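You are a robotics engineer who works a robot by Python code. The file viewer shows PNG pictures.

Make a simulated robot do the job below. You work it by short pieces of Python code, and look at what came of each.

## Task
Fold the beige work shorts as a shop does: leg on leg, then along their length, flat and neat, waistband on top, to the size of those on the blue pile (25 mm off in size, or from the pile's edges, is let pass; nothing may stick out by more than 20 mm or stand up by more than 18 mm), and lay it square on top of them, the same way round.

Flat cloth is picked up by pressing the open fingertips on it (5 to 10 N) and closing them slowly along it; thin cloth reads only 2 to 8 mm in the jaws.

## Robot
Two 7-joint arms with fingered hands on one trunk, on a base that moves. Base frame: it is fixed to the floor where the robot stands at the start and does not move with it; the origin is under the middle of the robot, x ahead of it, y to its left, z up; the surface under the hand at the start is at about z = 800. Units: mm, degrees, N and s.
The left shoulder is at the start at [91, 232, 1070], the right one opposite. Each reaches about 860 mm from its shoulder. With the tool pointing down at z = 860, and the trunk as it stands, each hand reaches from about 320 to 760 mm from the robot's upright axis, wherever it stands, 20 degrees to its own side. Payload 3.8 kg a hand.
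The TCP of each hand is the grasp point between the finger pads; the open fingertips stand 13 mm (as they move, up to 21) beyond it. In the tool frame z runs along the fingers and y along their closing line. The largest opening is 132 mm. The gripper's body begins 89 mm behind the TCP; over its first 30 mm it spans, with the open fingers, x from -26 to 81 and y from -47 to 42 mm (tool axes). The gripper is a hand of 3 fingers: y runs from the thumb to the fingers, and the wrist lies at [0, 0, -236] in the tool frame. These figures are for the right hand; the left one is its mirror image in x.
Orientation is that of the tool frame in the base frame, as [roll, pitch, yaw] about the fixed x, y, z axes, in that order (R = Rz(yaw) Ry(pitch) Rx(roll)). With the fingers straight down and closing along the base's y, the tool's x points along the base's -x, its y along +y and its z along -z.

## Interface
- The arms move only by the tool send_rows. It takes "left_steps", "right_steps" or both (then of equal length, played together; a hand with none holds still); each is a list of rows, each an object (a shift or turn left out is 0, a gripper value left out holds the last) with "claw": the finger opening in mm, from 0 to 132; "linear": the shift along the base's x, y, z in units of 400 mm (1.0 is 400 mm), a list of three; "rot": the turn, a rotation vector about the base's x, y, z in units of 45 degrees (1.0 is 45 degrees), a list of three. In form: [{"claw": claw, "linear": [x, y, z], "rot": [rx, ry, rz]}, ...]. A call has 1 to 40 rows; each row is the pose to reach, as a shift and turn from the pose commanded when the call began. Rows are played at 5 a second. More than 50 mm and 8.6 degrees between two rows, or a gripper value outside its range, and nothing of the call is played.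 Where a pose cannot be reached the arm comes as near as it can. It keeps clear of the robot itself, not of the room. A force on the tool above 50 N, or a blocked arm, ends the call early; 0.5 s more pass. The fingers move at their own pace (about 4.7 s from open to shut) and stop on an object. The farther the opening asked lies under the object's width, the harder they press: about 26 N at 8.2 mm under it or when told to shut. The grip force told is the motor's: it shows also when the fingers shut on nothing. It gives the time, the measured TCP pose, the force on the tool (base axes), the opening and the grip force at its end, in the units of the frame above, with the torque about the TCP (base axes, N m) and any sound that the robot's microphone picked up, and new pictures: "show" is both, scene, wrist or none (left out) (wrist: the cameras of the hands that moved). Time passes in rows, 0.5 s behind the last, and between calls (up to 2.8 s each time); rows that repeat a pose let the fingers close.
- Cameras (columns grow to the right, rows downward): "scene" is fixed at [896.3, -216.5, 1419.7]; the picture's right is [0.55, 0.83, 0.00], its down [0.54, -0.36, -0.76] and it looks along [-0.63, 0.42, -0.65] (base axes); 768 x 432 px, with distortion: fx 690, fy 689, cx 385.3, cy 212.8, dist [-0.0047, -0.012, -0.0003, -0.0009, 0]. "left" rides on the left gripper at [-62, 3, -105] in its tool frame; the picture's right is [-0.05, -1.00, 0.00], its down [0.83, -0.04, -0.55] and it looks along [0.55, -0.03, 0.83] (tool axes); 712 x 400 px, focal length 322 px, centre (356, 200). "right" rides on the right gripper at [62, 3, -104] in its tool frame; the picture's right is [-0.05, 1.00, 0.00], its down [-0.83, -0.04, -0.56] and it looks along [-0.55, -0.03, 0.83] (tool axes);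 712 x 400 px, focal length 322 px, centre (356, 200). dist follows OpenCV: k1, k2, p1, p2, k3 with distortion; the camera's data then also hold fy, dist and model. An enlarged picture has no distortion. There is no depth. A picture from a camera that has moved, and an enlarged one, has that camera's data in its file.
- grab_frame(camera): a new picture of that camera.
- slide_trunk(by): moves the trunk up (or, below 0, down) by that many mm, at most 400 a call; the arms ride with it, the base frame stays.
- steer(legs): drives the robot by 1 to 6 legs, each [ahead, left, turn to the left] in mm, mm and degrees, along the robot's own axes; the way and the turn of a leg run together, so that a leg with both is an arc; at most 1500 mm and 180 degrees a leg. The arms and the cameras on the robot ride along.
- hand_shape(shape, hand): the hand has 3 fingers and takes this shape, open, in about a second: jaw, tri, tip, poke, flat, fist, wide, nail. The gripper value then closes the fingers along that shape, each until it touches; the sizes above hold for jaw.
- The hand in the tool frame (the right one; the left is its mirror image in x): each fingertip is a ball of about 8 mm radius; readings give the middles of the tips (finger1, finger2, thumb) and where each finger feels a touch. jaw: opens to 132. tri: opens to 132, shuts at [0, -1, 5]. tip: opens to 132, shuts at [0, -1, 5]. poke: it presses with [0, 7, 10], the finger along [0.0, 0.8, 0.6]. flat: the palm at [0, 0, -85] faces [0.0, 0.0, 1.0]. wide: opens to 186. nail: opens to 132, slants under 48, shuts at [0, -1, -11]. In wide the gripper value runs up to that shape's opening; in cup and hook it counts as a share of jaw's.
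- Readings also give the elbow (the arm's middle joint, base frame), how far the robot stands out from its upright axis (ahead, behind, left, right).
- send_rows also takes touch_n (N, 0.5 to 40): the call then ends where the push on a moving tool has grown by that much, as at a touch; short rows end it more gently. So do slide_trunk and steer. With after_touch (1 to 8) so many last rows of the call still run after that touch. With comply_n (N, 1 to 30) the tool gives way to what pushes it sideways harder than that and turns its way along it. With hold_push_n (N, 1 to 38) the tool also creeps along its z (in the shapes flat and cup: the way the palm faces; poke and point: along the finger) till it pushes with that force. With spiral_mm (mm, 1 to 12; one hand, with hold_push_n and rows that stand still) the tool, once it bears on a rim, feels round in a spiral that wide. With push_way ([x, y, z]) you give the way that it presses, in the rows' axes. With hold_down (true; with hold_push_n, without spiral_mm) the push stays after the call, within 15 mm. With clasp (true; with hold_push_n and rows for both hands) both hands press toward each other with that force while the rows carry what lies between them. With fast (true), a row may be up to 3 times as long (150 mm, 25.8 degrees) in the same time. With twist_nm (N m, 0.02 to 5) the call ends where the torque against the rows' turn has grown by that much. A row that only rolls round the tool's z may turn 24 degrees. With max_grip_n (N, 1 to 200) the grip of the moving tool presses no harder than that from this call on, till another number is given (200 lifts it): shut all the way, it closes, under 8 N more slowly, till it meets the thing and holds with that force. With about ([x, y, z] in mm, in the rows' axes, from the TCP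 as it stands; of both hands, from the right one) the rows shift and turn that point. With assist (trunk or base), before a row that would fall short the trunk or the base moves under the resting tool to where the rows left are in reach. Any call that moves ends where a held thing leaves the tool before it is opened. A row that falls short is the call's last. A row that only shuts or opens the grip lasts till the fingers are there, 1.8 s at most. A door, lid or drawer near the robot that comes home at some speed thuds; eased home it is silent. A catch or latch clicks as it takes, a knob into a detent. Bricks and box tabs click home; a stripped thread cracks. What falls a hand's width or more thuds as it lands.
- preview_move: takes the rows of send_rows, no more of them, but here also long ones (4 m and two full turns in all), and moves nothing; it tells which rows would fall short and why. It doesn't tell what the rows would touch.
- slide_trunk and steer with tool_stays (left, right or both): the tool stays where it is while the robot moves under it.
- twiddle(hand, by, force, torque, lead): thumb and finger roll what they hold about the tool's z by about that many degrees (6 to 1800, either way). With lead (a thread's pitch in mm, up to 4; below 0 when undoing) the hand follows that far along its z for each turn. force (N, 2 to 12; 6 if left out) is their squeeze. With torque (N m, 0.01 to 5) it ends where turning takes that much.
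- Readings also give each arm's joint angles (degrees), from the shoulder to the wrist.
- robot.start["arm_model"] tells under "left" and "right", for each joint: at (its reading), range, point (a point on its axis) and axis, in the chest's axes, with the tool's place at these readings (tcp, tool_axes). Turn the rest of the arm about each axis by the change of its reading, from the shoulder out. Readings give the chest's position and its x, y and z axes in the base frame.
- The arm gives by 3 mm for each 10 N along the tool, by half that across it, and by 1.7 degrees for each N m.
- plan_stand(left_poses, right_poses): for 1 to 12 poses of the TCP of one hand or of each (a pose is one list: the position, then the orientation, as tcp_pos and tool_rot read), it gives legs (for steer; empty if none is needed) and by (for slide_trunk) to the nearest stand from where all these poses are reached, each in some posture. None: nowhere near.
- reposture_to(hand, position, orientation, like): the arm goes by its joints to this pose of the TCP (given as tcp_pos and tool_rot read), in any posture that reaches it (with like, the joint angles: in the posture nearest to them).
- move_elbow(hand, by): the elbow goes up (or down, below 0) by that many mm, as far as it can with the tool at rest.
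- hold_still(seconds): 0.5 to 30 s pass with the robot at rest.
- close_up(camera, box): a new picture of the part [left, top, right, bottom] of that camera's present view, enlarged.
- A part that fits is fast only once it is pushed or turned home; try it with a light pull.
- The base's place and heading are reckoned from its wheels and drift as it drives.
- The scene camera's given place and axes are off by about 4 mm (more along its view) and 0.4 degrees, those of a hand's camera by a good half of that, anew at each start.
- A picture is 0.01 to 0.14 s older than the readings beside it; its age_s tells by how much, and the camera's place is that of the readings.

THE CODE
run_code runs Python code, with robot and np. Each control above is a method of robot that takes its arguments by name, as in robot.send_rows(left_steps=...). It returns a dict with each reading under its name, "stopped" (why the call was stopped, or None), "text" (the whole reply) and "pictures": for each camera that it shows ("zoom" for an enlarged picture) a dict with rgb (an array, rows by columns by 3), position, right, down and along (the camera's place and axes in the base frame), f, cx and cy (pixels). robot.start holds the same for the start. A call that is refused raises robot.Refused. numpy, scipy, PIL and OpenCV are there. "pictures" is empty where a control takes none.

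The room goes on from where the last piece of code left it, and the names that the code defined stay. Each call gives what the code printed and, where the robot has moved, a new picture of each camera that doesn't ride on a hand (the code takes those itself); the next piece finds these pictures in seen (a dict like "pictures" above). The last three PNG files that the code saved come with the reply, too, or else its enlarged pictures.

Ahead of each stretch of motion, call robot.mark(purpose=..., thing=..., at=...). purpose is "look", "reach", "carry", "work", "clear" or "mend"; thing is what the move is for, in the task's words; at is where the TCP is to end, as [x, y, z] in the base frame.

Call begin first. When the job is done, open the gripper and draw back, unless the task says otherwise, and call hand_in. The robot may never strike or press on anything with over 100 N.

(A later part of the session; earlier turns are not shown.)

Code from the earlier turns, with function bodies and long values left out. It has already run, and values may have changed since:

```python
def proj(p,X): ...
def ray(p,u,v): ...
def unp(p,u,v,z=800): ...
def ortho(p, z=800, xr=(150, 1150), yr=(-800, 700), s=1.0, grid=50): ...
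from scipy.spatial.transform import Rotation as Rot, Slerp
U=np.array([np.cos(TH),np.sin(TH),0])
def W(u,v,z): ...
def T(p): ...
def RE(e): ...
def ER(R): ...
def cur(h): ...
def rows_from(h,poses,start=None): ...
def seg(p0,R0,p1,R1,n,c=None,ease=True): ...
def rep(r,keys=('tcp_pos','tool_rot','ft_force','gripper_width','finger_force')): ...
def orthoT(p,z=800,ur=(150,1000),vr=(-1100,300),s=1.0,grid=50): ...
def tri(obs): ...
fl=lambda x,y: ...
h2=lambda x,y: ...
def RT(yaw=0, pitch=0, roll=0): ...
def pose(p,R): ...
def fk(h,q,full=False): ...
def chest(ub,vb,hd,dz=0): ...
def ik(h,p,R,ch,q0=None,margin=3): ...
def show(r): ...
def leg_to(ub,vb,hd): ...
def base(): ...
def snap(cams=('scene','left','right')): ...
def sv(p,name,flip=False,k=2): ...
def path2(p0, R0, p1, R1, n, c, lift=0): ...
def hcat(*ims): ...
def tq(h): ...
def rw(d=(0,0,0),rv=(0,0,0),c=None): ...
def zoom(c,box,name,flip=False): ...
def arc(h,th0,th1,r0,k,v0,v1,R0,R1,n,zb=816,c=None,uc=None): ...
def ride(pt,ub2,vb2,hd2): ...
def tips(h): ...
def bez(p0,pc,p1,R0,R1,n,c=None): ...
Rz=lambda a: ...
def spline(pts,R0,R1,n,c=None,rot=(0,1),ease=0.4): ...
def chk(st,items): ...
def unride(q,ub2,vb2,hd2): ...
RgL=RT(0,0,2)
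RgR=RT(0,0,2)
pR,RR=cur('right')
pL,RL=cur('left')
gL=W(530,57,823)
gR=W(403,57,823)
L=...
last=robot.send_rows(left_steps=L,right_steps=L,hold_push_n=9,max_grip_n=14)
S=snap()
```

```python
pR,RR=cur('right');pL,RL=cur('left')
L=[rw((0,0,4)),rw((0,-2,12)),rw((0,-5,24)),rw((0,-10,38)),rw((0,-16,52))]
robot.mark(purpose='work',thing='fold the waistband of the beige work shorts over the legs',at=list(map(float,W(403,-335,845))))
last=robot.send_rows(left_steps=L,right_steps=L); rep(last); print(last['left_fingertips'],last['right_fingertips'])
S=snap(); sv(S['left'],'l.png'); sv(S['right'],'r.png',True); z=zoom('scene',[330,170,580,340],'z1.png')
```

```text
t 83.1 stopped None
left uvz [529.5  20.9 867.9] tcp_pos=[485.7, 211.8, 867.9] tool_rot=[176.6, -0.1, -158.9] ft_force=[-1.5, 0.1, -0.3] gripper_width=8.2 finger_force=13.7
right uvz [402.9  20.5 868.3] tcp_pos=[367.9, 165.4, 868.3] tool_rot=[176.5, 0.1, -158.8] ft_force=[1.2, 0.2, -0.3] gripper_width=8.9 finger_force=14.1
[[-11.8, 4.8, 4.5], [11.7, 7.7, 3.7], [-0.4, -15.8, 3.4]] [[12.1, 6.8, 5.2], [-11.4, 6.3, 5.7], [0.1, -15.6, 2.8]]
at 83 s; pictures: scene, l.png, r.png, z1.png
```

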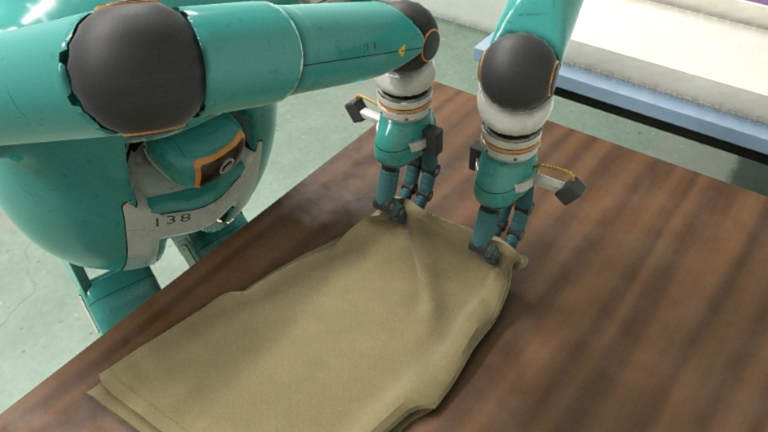

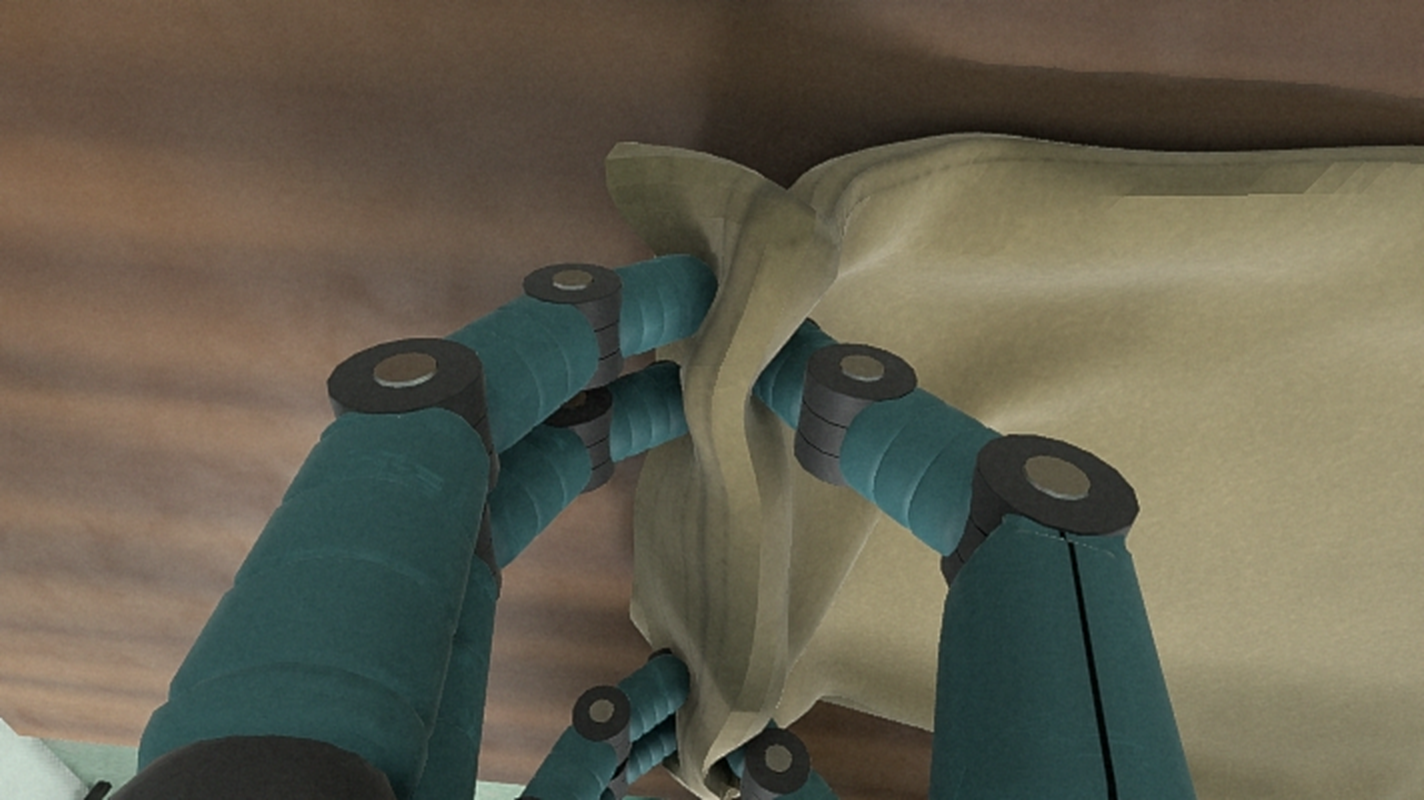

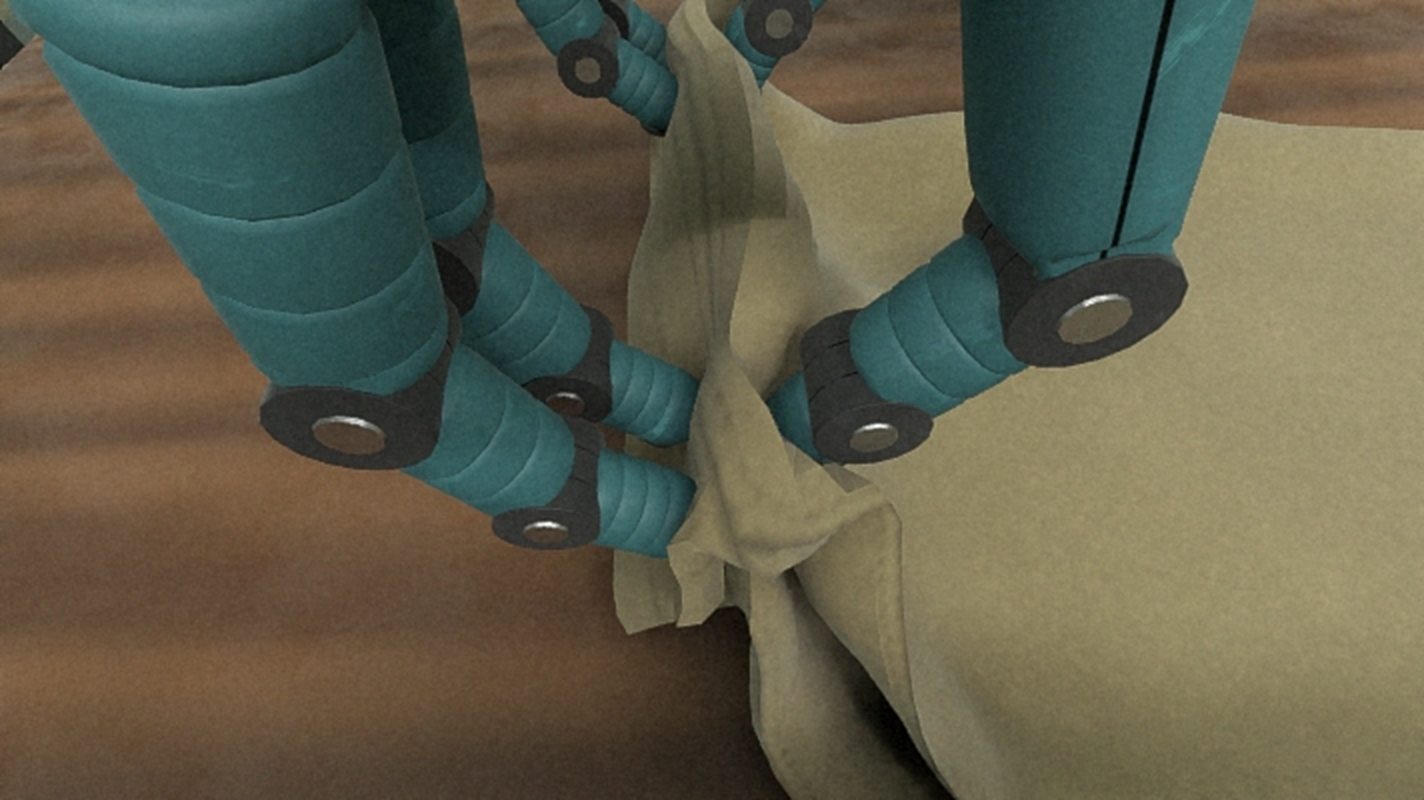

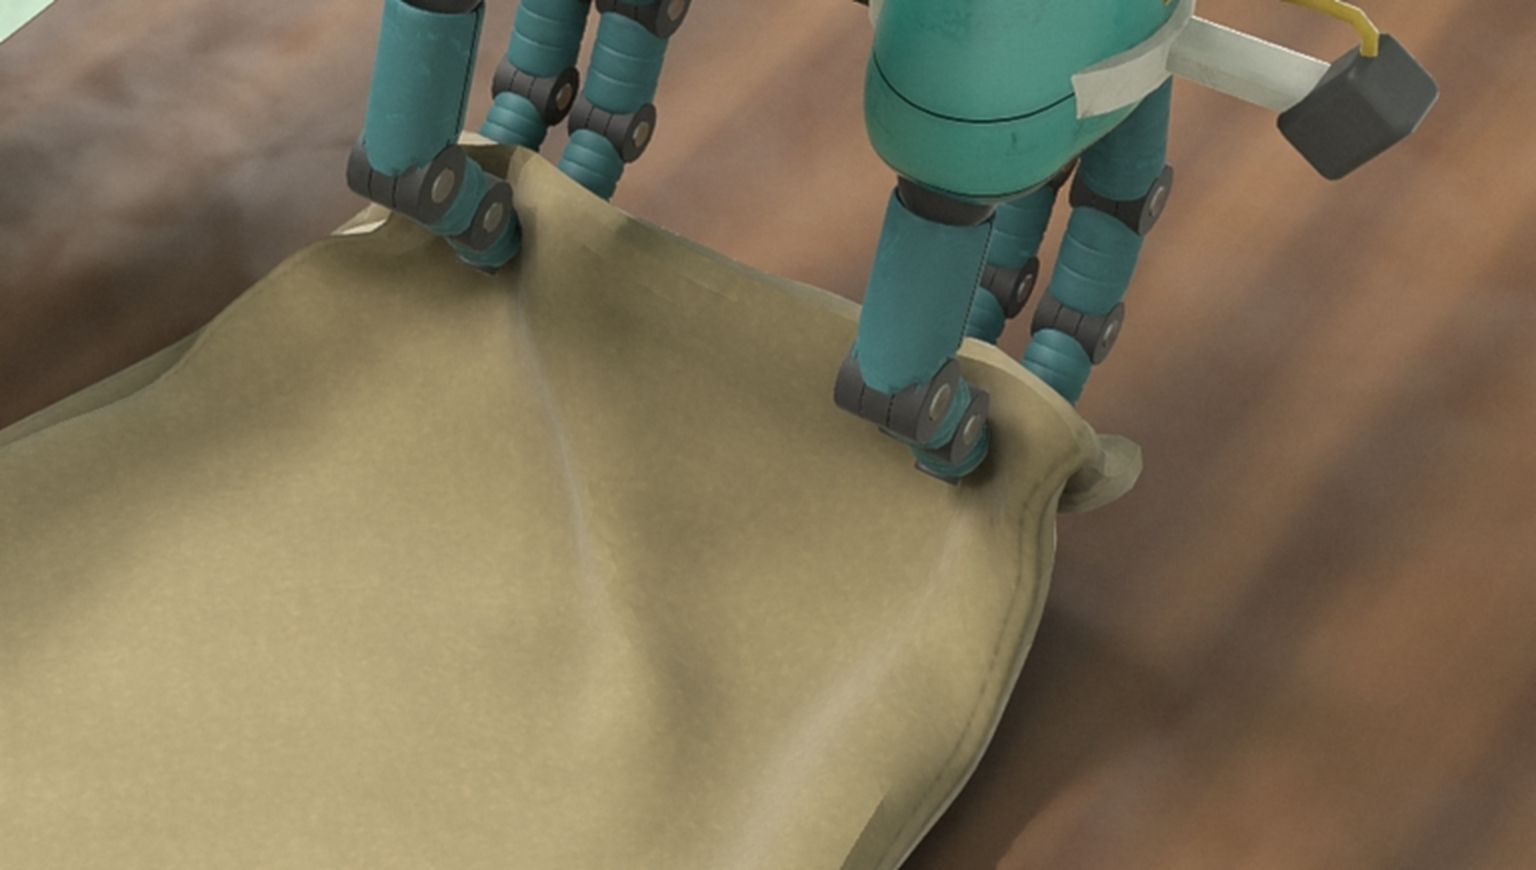

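```python
pR,RR=cur('right');pL,RL=cur('left')
eL=W(529.5,-92,968); eR=W(403,-92,968)
B_L=bez(pL,W(529.5,-15,935),eL,RL,RT(0,0,12),8); B_R=bez(pR,W(403,-15,935),eR,RR,RT(0,0,12),8)
rL=rows_from('left',B_L);rR=rows_from('right',B_R)
tx=robot.preview_move(left_steps=rL,right_steps=rR)['text']; print(tx.split('\n')[0])
assert tx.startswith('every')
last=robot.send_rows(left_steps=rL,right_steps=rR); rep(last)
S=snap(); z=zoom('scene',[60,130,580,432],'z1.png'); sv(S['right'],'r.png',True)
(ub,vb),hd=base()
st2=(ub,vb-120,hd)
for pl in (0,10): print(chk(st2,[('left',W(529,-330,850),Rot.from_rotvec(U*np.radians(38))*RT(0,pl)),('right',W(403,-330,850),RT(0,0,38))]))
```

```text
every row is in reach
t 85.2 stopped None
left uvz [529.2 -92.2 967.8] tcp_pos=[526.6, 106.3, 967.8] tool_rot=[167.7, 0.0, -158.9] ft_force=[-1.6, 0.5, -0.6] gripper_width=8.2 finger_force=13.9
right uvz [402.6 -92.2 967.5] tcp_pos=[408.6, 60.4, 967.5] tool_rot=[167.9, 0.1, -158.7] ft_force=[1.0, 0.4, -0.2] gripper_width=8.9 finger_force=13.8
 | l j2=4 el=43 j6=110 e=0 | r j2=76 el=127 j6=-42 e=0
 | l j2=7 el=56 j6=103 e=0 | r j2=76 el=127 j6=-42 e=0
at 85 s; pictures: scene, z1.png, r.png
```

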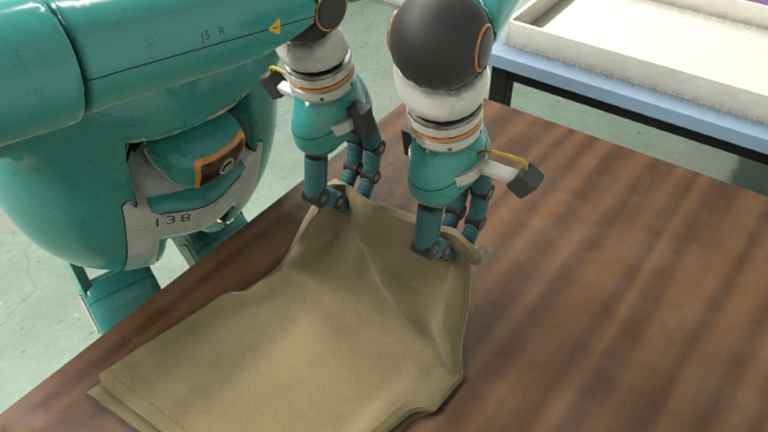

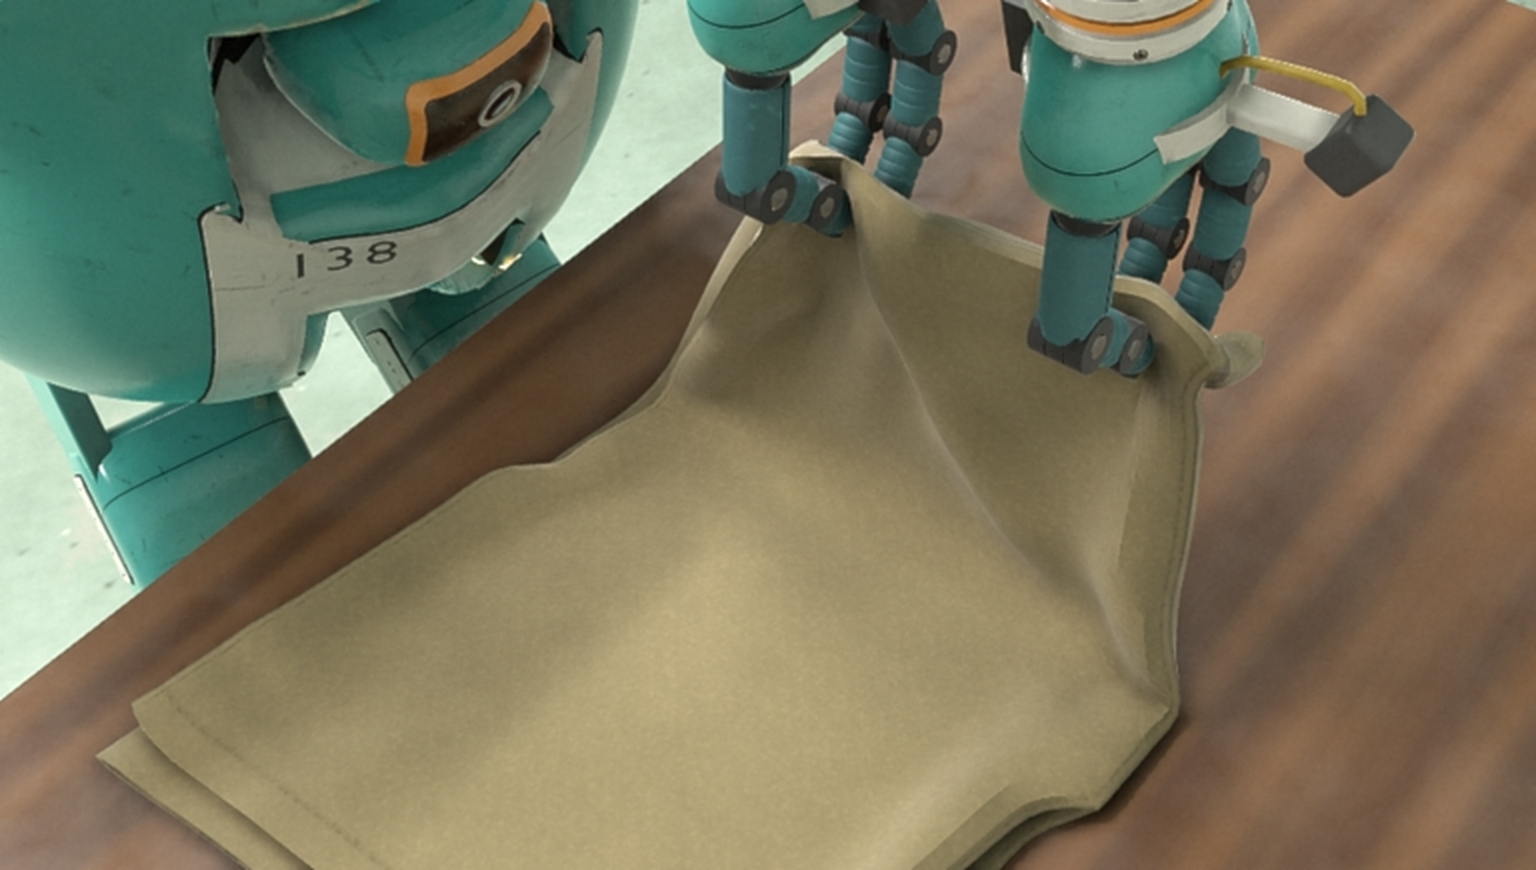

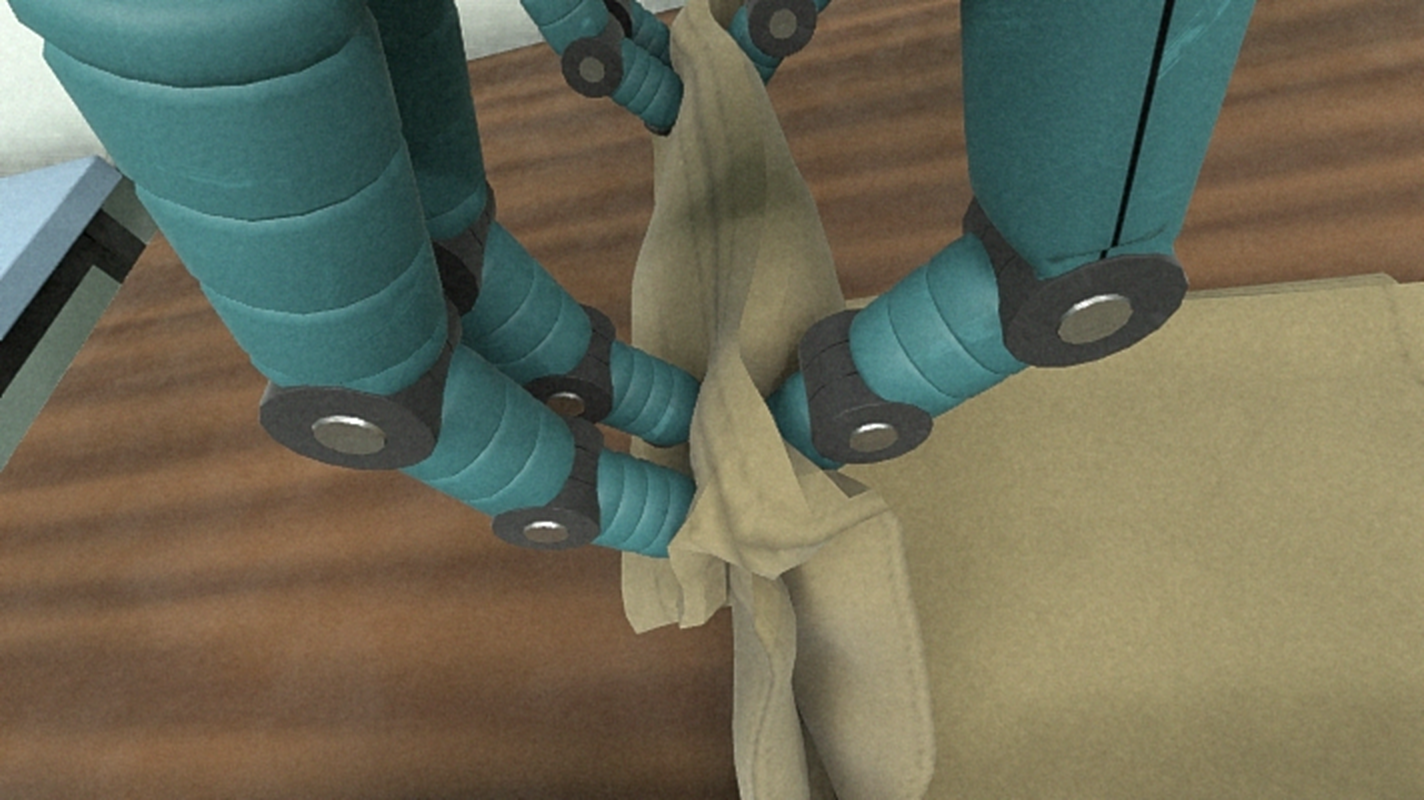

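```python
lg=leg_to(*st2); print(lg)
last=robot.steer(legs=[lg]); rep(last); print(base())
S=snap(); z=zoom('scene',[60,130,580,432],'z1.png'); sv(S['right'],'r.png',True); sv(S['left'],'l.png')
```

```text
[26.761859181464622, -117.01903378881133, 0.0]
t 87.5 stopped None
left uvz [ 530.5 -209.4  967.4] tcp_pos=[570.3, -2.4, 967.4] tool_rot=[167.7, 0.1, -158.8] ft_force=[-1.3, 0.3, -0.5] gripper_width=8.2 finger_force=13.6
right uvz [ 404.  -208.9  967.4] tcp_pos=[452.3, -47.9, 967.4] tool_rot=[167.9, 0.1, -158.6] ft_force=[0.9, 0.0, -0.2] gripper_width=8.9 finger_force=13.8
(array([  36.9, -192.5]), np.float64(-12.8))
at 88 s; pictures: scene, z1.png, r.png, l.png
```

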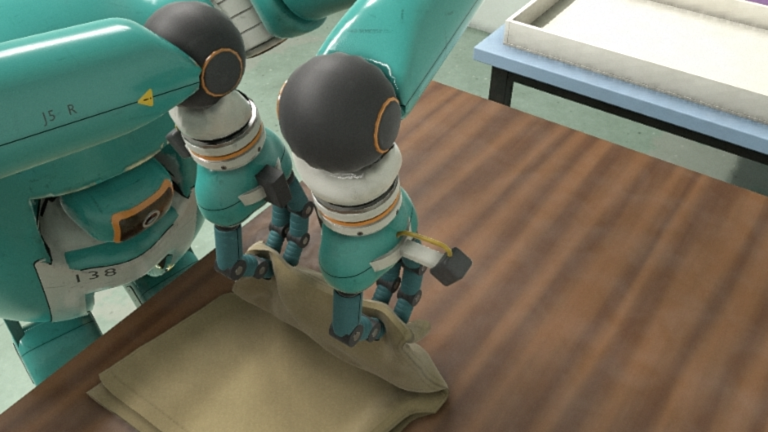

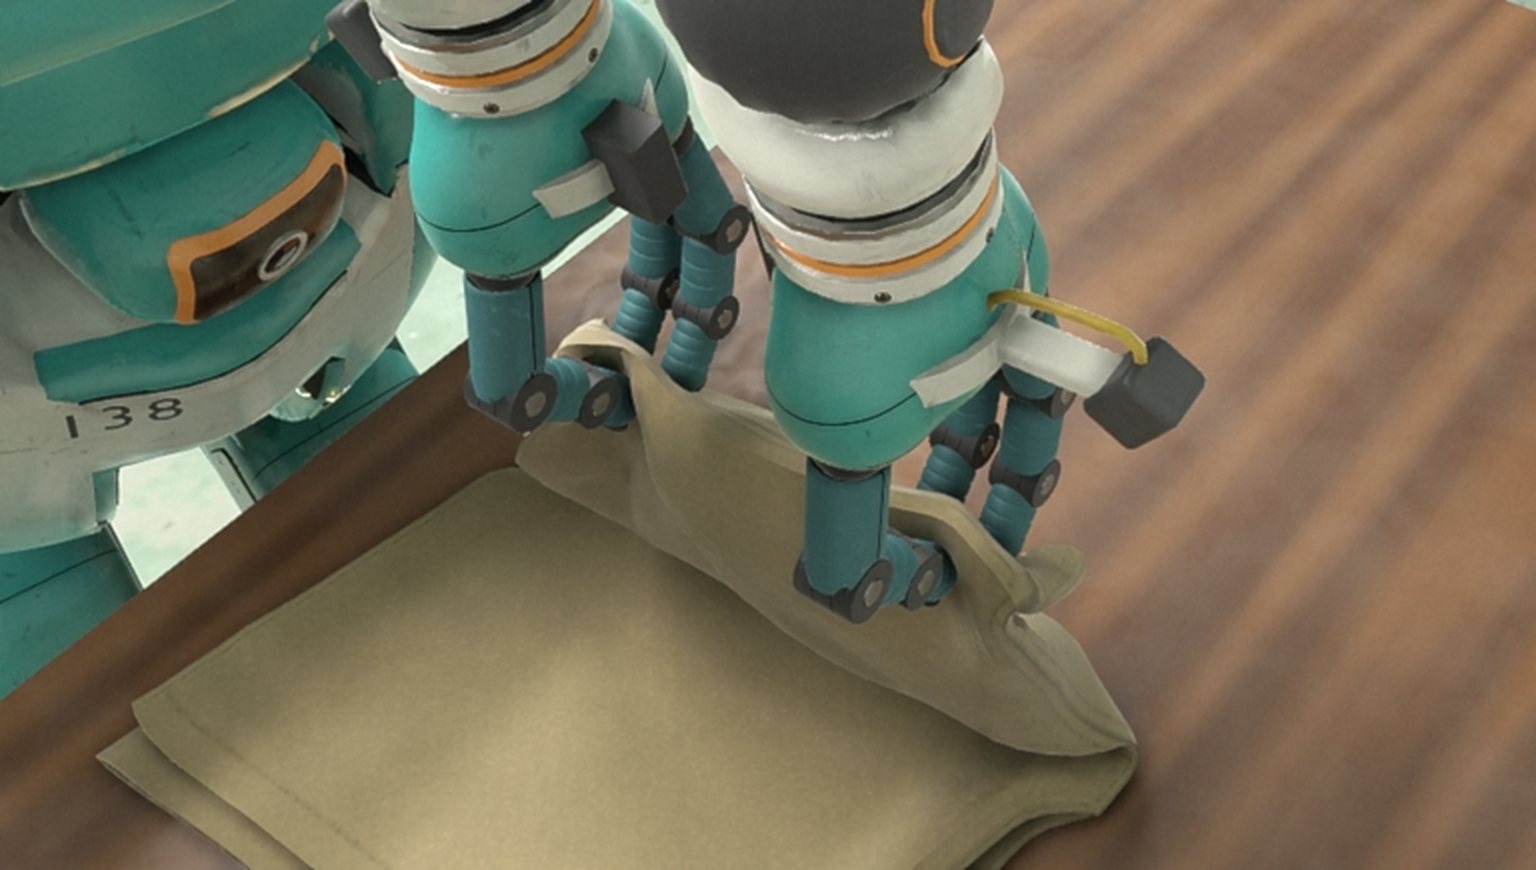

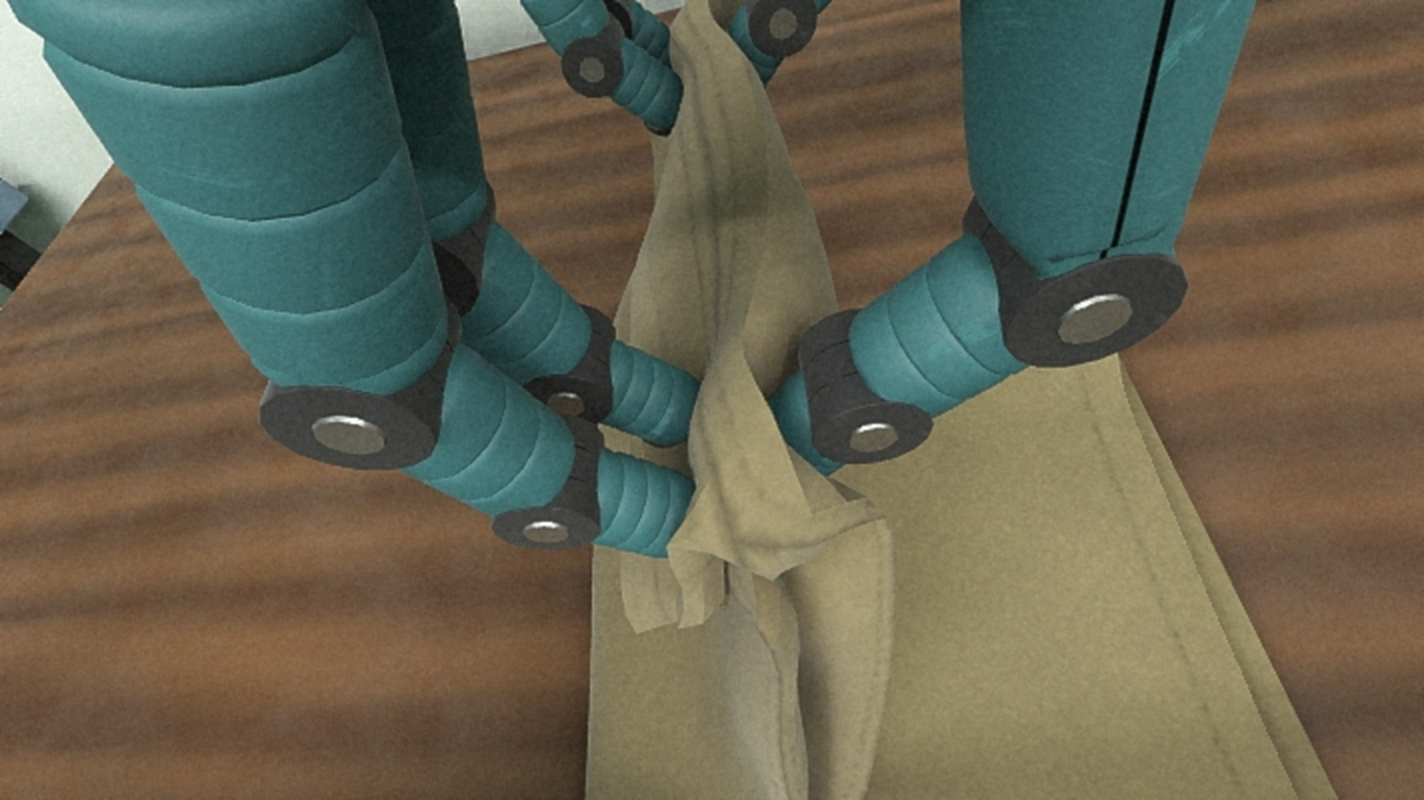

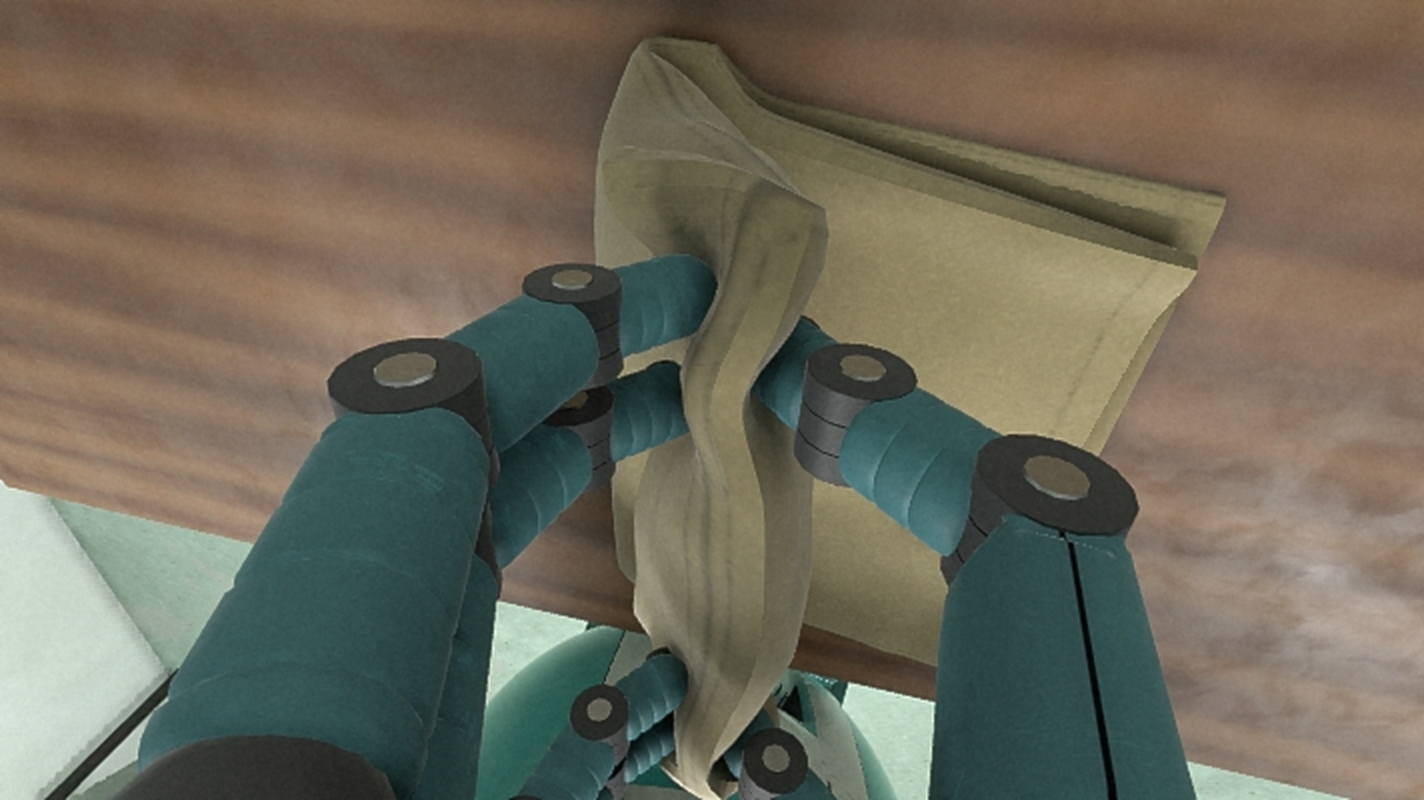

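```python
hcat(orthoT(S['left'],z=815,ur=(220,620),vr=(-420,-80),s=2,grid=25),orthoT(S['right'],z=815,ur=(220,620),vr=(-420,-80),s=2,grid=25)).save('o.png')
p=S['left']
print('lower inner hem',T(unp(p,*h2(1226,197),z=803)),'top inner hem',T(unp(p,*h2(1197,268),z=812)),'crotch',T(unp(p,*h2(716,44),z=812)),'kink',T(unp(p,*h2(645,40),z=820)))
X,e=tri([(p,*h2(645,42)),(z,*h2(1138,748))]);print('kink',T(X),e)
X,e=tri([(p,*h2(716,44)),(z,*h2(1100,812))]);print('crotch',T(X),e)
print('hem scene',T(unp(z,*h2(97,756),z=803)))
```

```text
lower inner hem [ 534.8 -361.6  803. ] top inner hem [ 510.9 -359.   812. ] crotch [ 570.9 -174.1  812. ] kink [ 571.1 -150.   820. ]
kink [ 571.2 -151.4  825.5] [0.4, 0.4]
crotch [ 571.1 -174.7  814.8] [0.1, 0.1]
hem scene [ 254.3 -358.6  803. ]
at 88 s; pictures: o.png
```

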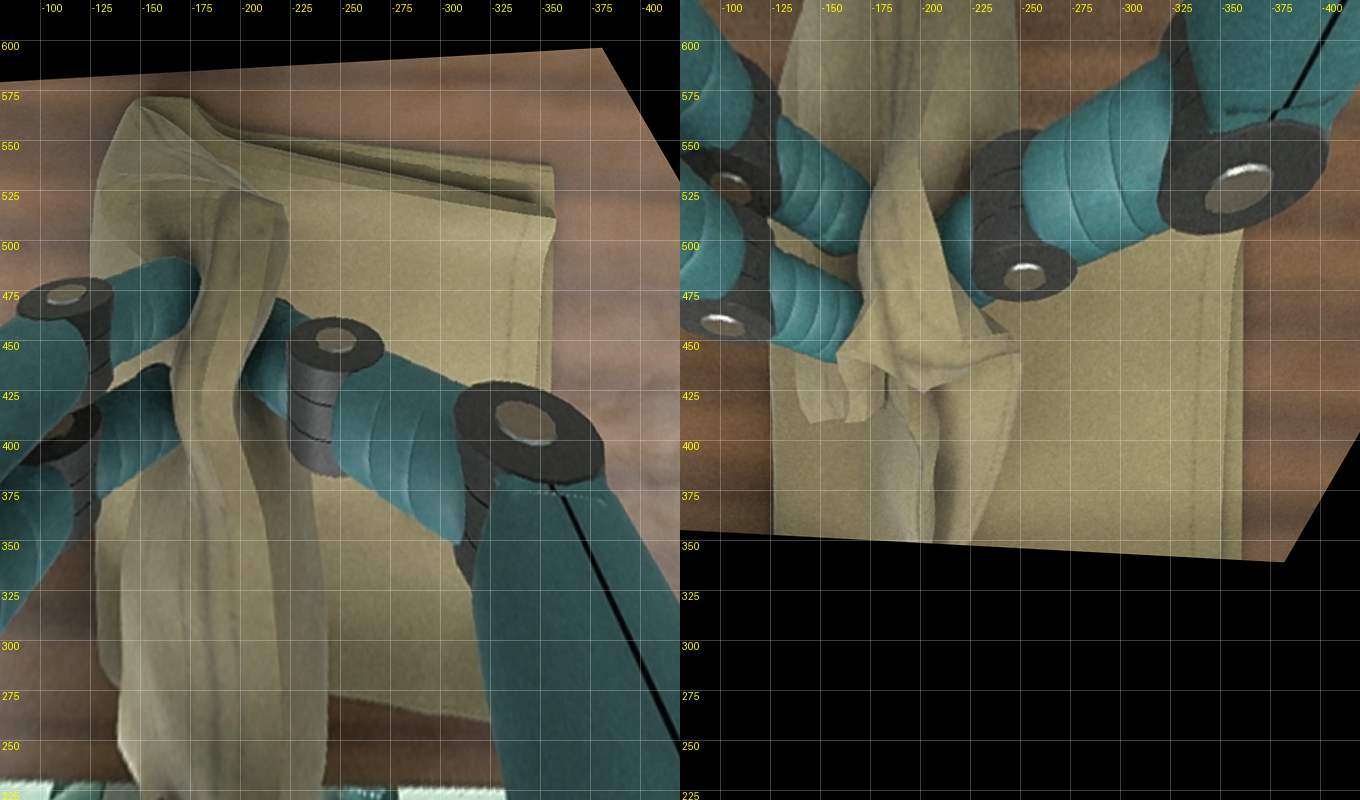

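```python
pR,RR=cur('right');pL,RL=cur('left')
uL,uR=T(pL)[0],T(pR)[0]
wp=[(-245,982),(-295,945),(-325,900),(-338,856)]
RL1=Rot.from_rotvec(U*np.radians(38))*RT(0,4); RR1=RT(0,0,38)
B_L=spline([pL]+[W(uL,v,zz_) for v,zz_ in wp],RL,RL1,14,rot=(0.1,1)); B_R=spline([pR]+[W(uR,v,zz_) for v,zz_ in wp],RR,RR1,14,rot=(0.1,1))
rL=rows_from('left',B_L);rR=rows_from('right',B_R)
tx=robot.preview_move(left_steps=rL,right_steps=rR)['text']; print(tx)
if tx.startswith('every'):
    last=robot.send_rows(left_steps=rL,right_steps=rR); rep(last); print(last['left_joint angles'],last['right_joint angles'])
    S=snap(); z=zoom('scene',[60,230,500,432],'z1.png'); sv(S['right'],'r.png',True); sv(S['left'],'l.png')
```

```text
every row is in reach
left fingertips at the last pose, as now bent (base frame): [[626.0, -111.0, 856.0], [603.0, -118.0, 856.0], [621.0, -132.0, 844.0]]
right fingertips at the last pose, as now bent (base frame): [[485.0, -164.0, 856.0], [508.0, -156.0, 856.0], [503.0, -178.0, 844.0]]
t 90.9 stopped None
left uvz [ 530.1 -338.1  856. ] tcp_pos=[616.7, -122.4, 856.0] tool_rot=[142.0, 3.2, -161.3] ft_force=[-1.4, -0.4, 0.3] gripper_width=7.9 finger_force=13.9
right uvz [ 404.5 -338.8  856.1] tcp_pos=[499.9, -168.7, 856.1] tool_rot=[142.0, -0.2, -158.6] ft_force=[1.6, 0.1, 0.6] gripper_width=8.4 finger_force=13.7
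[134.2, 2.0, -108.3, 42.1, -69.7, 109.4, -18.2] [109.1, 78.2, -82.5, 126.3, 116.7, -47.0, -42.3]
at 91 s; pictures: scene, z1.png, r.png, l.png
```

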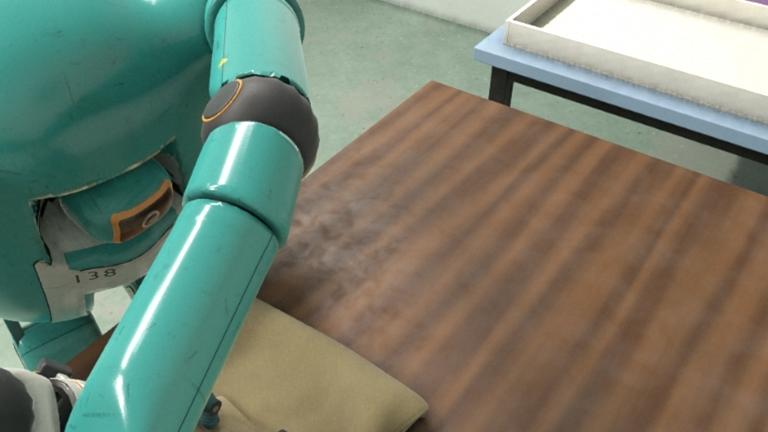

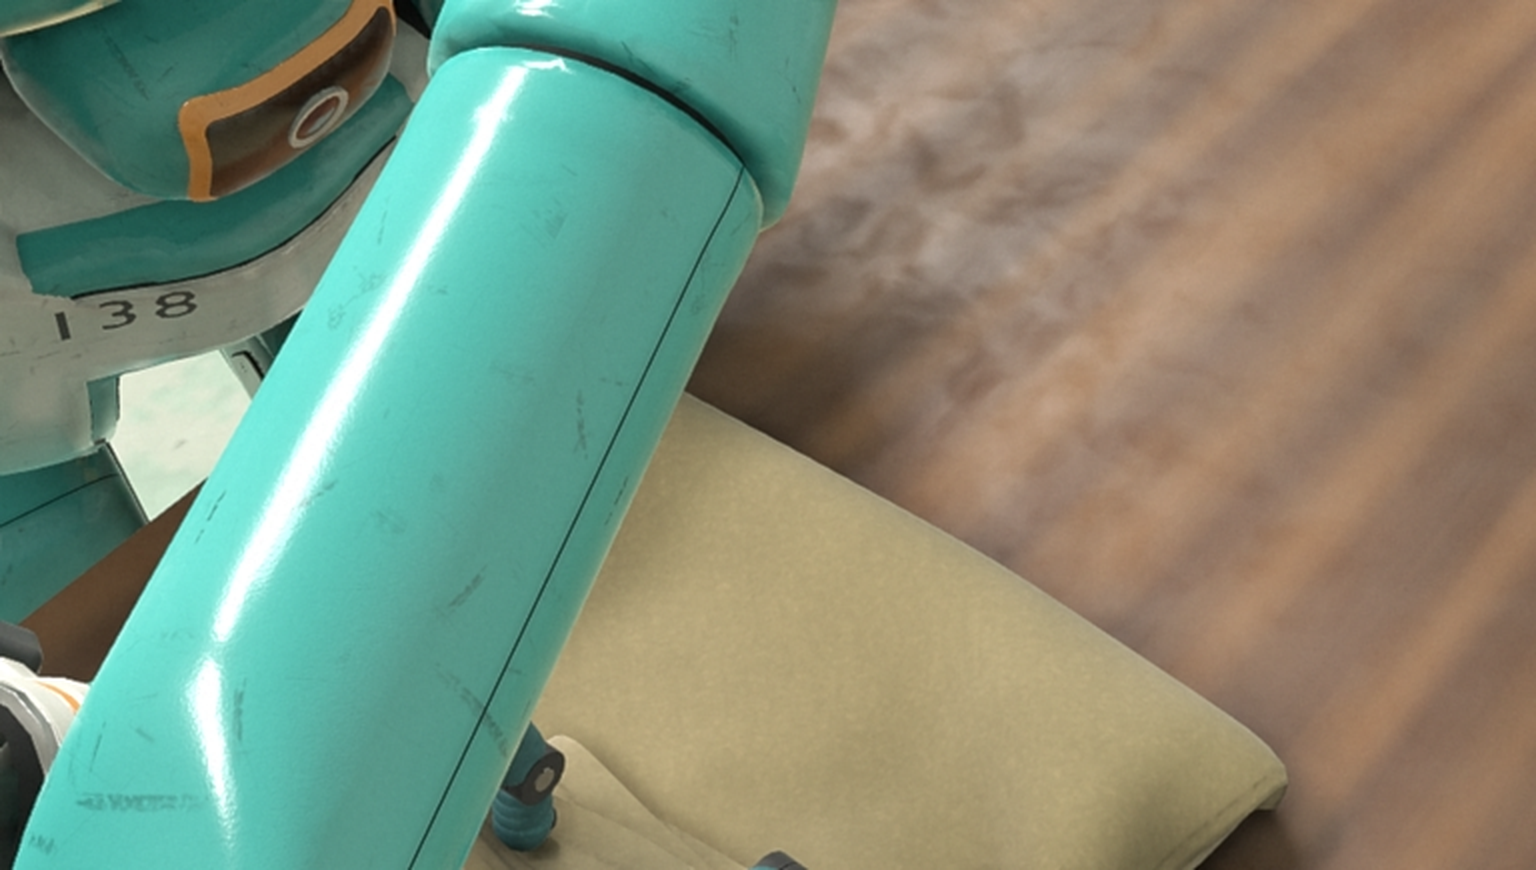

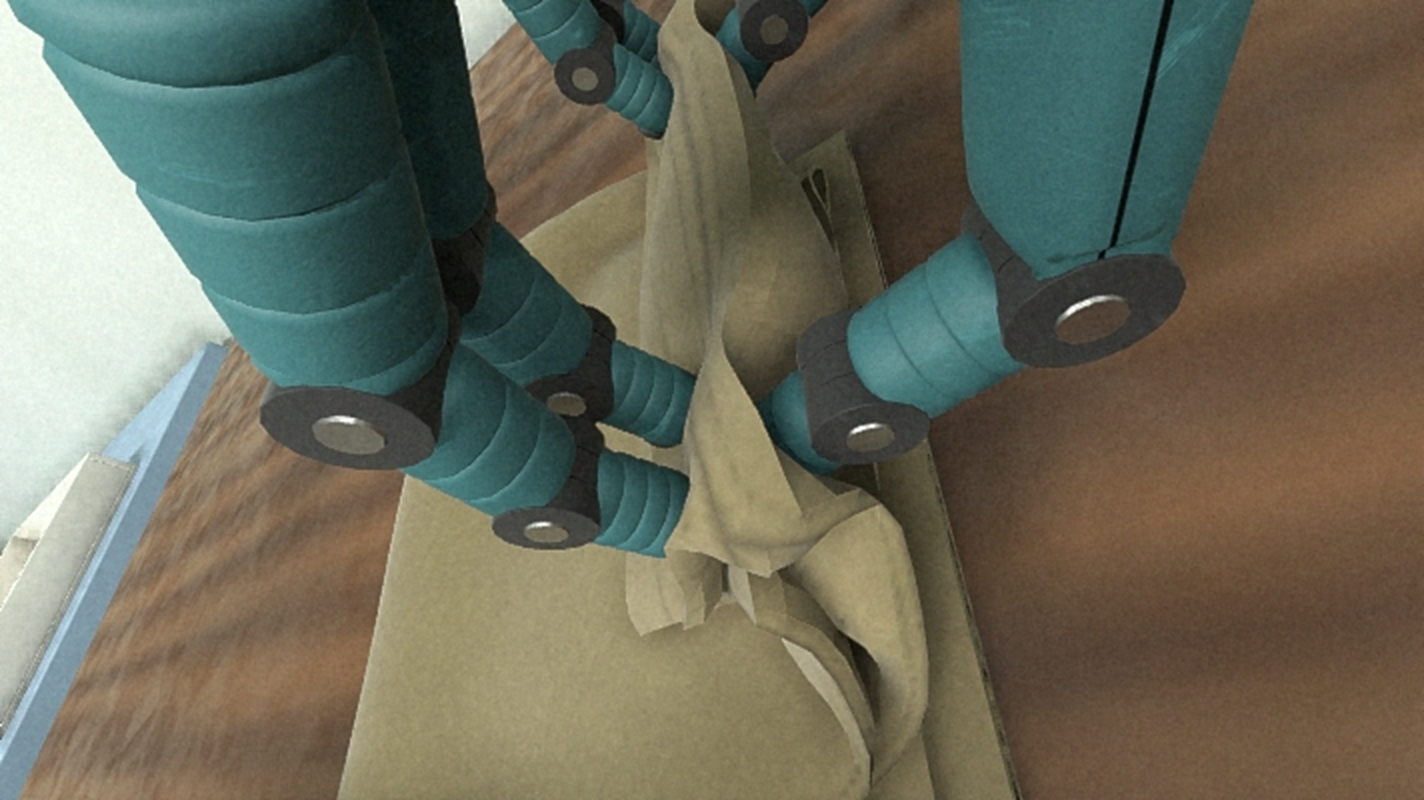

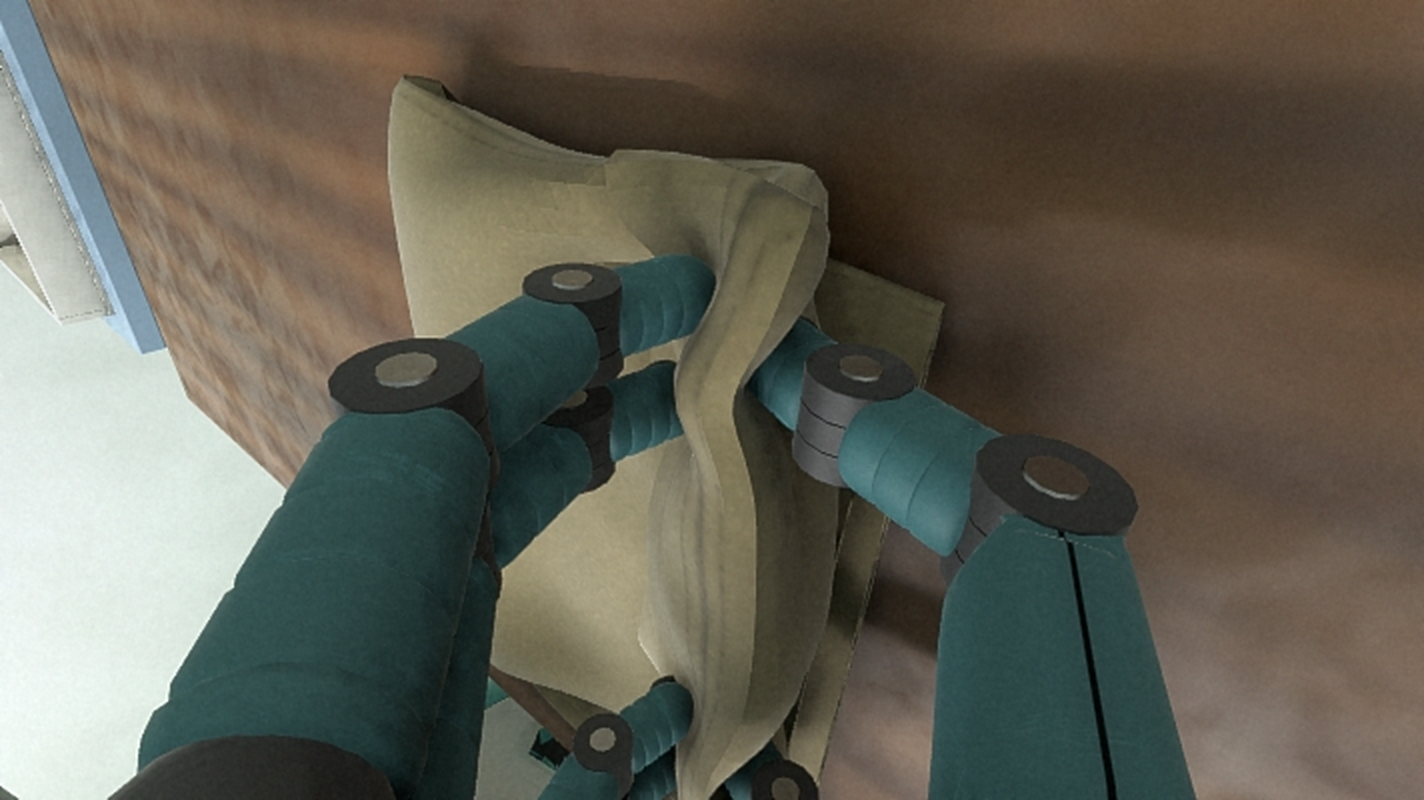

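```python
# intersect silhouette rays of the fold from scene (from above) and right camera (low) for a few u
def planeu(p,px,uu):
    d=ray(p,*px); t=(uu-p['position']@U)/(d@U); return T(p['position']+d*t)
for zt in (815,822,828):
    print(zt,'scene',[T(unp(z,*h2(*a),z=zt))[:2].tolist() for a in [(690,393),(900,508),(1100,633),(1265,745)]],'right',[T(unp(S['right'],*fl(*a),z=zt))[:2].tolist() for a in [(338,795),(372,640),(405,478)]],'left',[T(unp(S['left'],*h2(*a),z=zt))[:2].tolist() for a in [(388,140),(412,330)]])
print('hem',T(unp(S['left'],*h2(945,303),z=803)),T(unp(S['right'],*fl(1018,795),z=803)),T(unp(S['right'],*fl(930,795),z=810)))
X,e=tri([(S['left'],*h2(404,78)),(z,*h2(1285,770))]);print('corner',T(X),e)
hcat(orthoT(S['left'],z=820,ur=(220,620),vr=(-420,-80),s=2,grid=25),orthoT(S['right'],z=820,ur=(220,620),vr=(-420,-80),s=2,grid=25)).save('o.png')
```

```text
815 scene [[318.2, -163.9], [407.6, -161.7], [488.8, -164.6], [551.8, -169.3]] right [[357.4, -139.3], [409.0, -138.2], [480.2, -134.3]] left [[544.4, -153.4], [465.6, -143.9]]
822 scene [[323.2, -168.1], [411.7, -165.9], [491.9, -168.8], [554.1, -173.4]] right [[356.6, -153.8], [405.3, -152.7], [472.6, -149.0]] left [[546.6, -166.9], [472.0, -157.9]]
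828 scene [[327.6, -171.7], [415.1, -169.6], [494.5, -172.4], [556.2, -177.0]] right [[355.9, -166.1], [402.1, -165.1], [466.1, -161.6]] left [[548.5, -178.4], [477.6, -169.9]]
hem [ 535.1 -361.9  803. ] [ 344.1 -360.8  803. ] [ 344.9 -347.6  810. ]
corner [ 564.6 -175.9  818.5] [2.3, 2.3]
at 91 s; pictures: o.png
```

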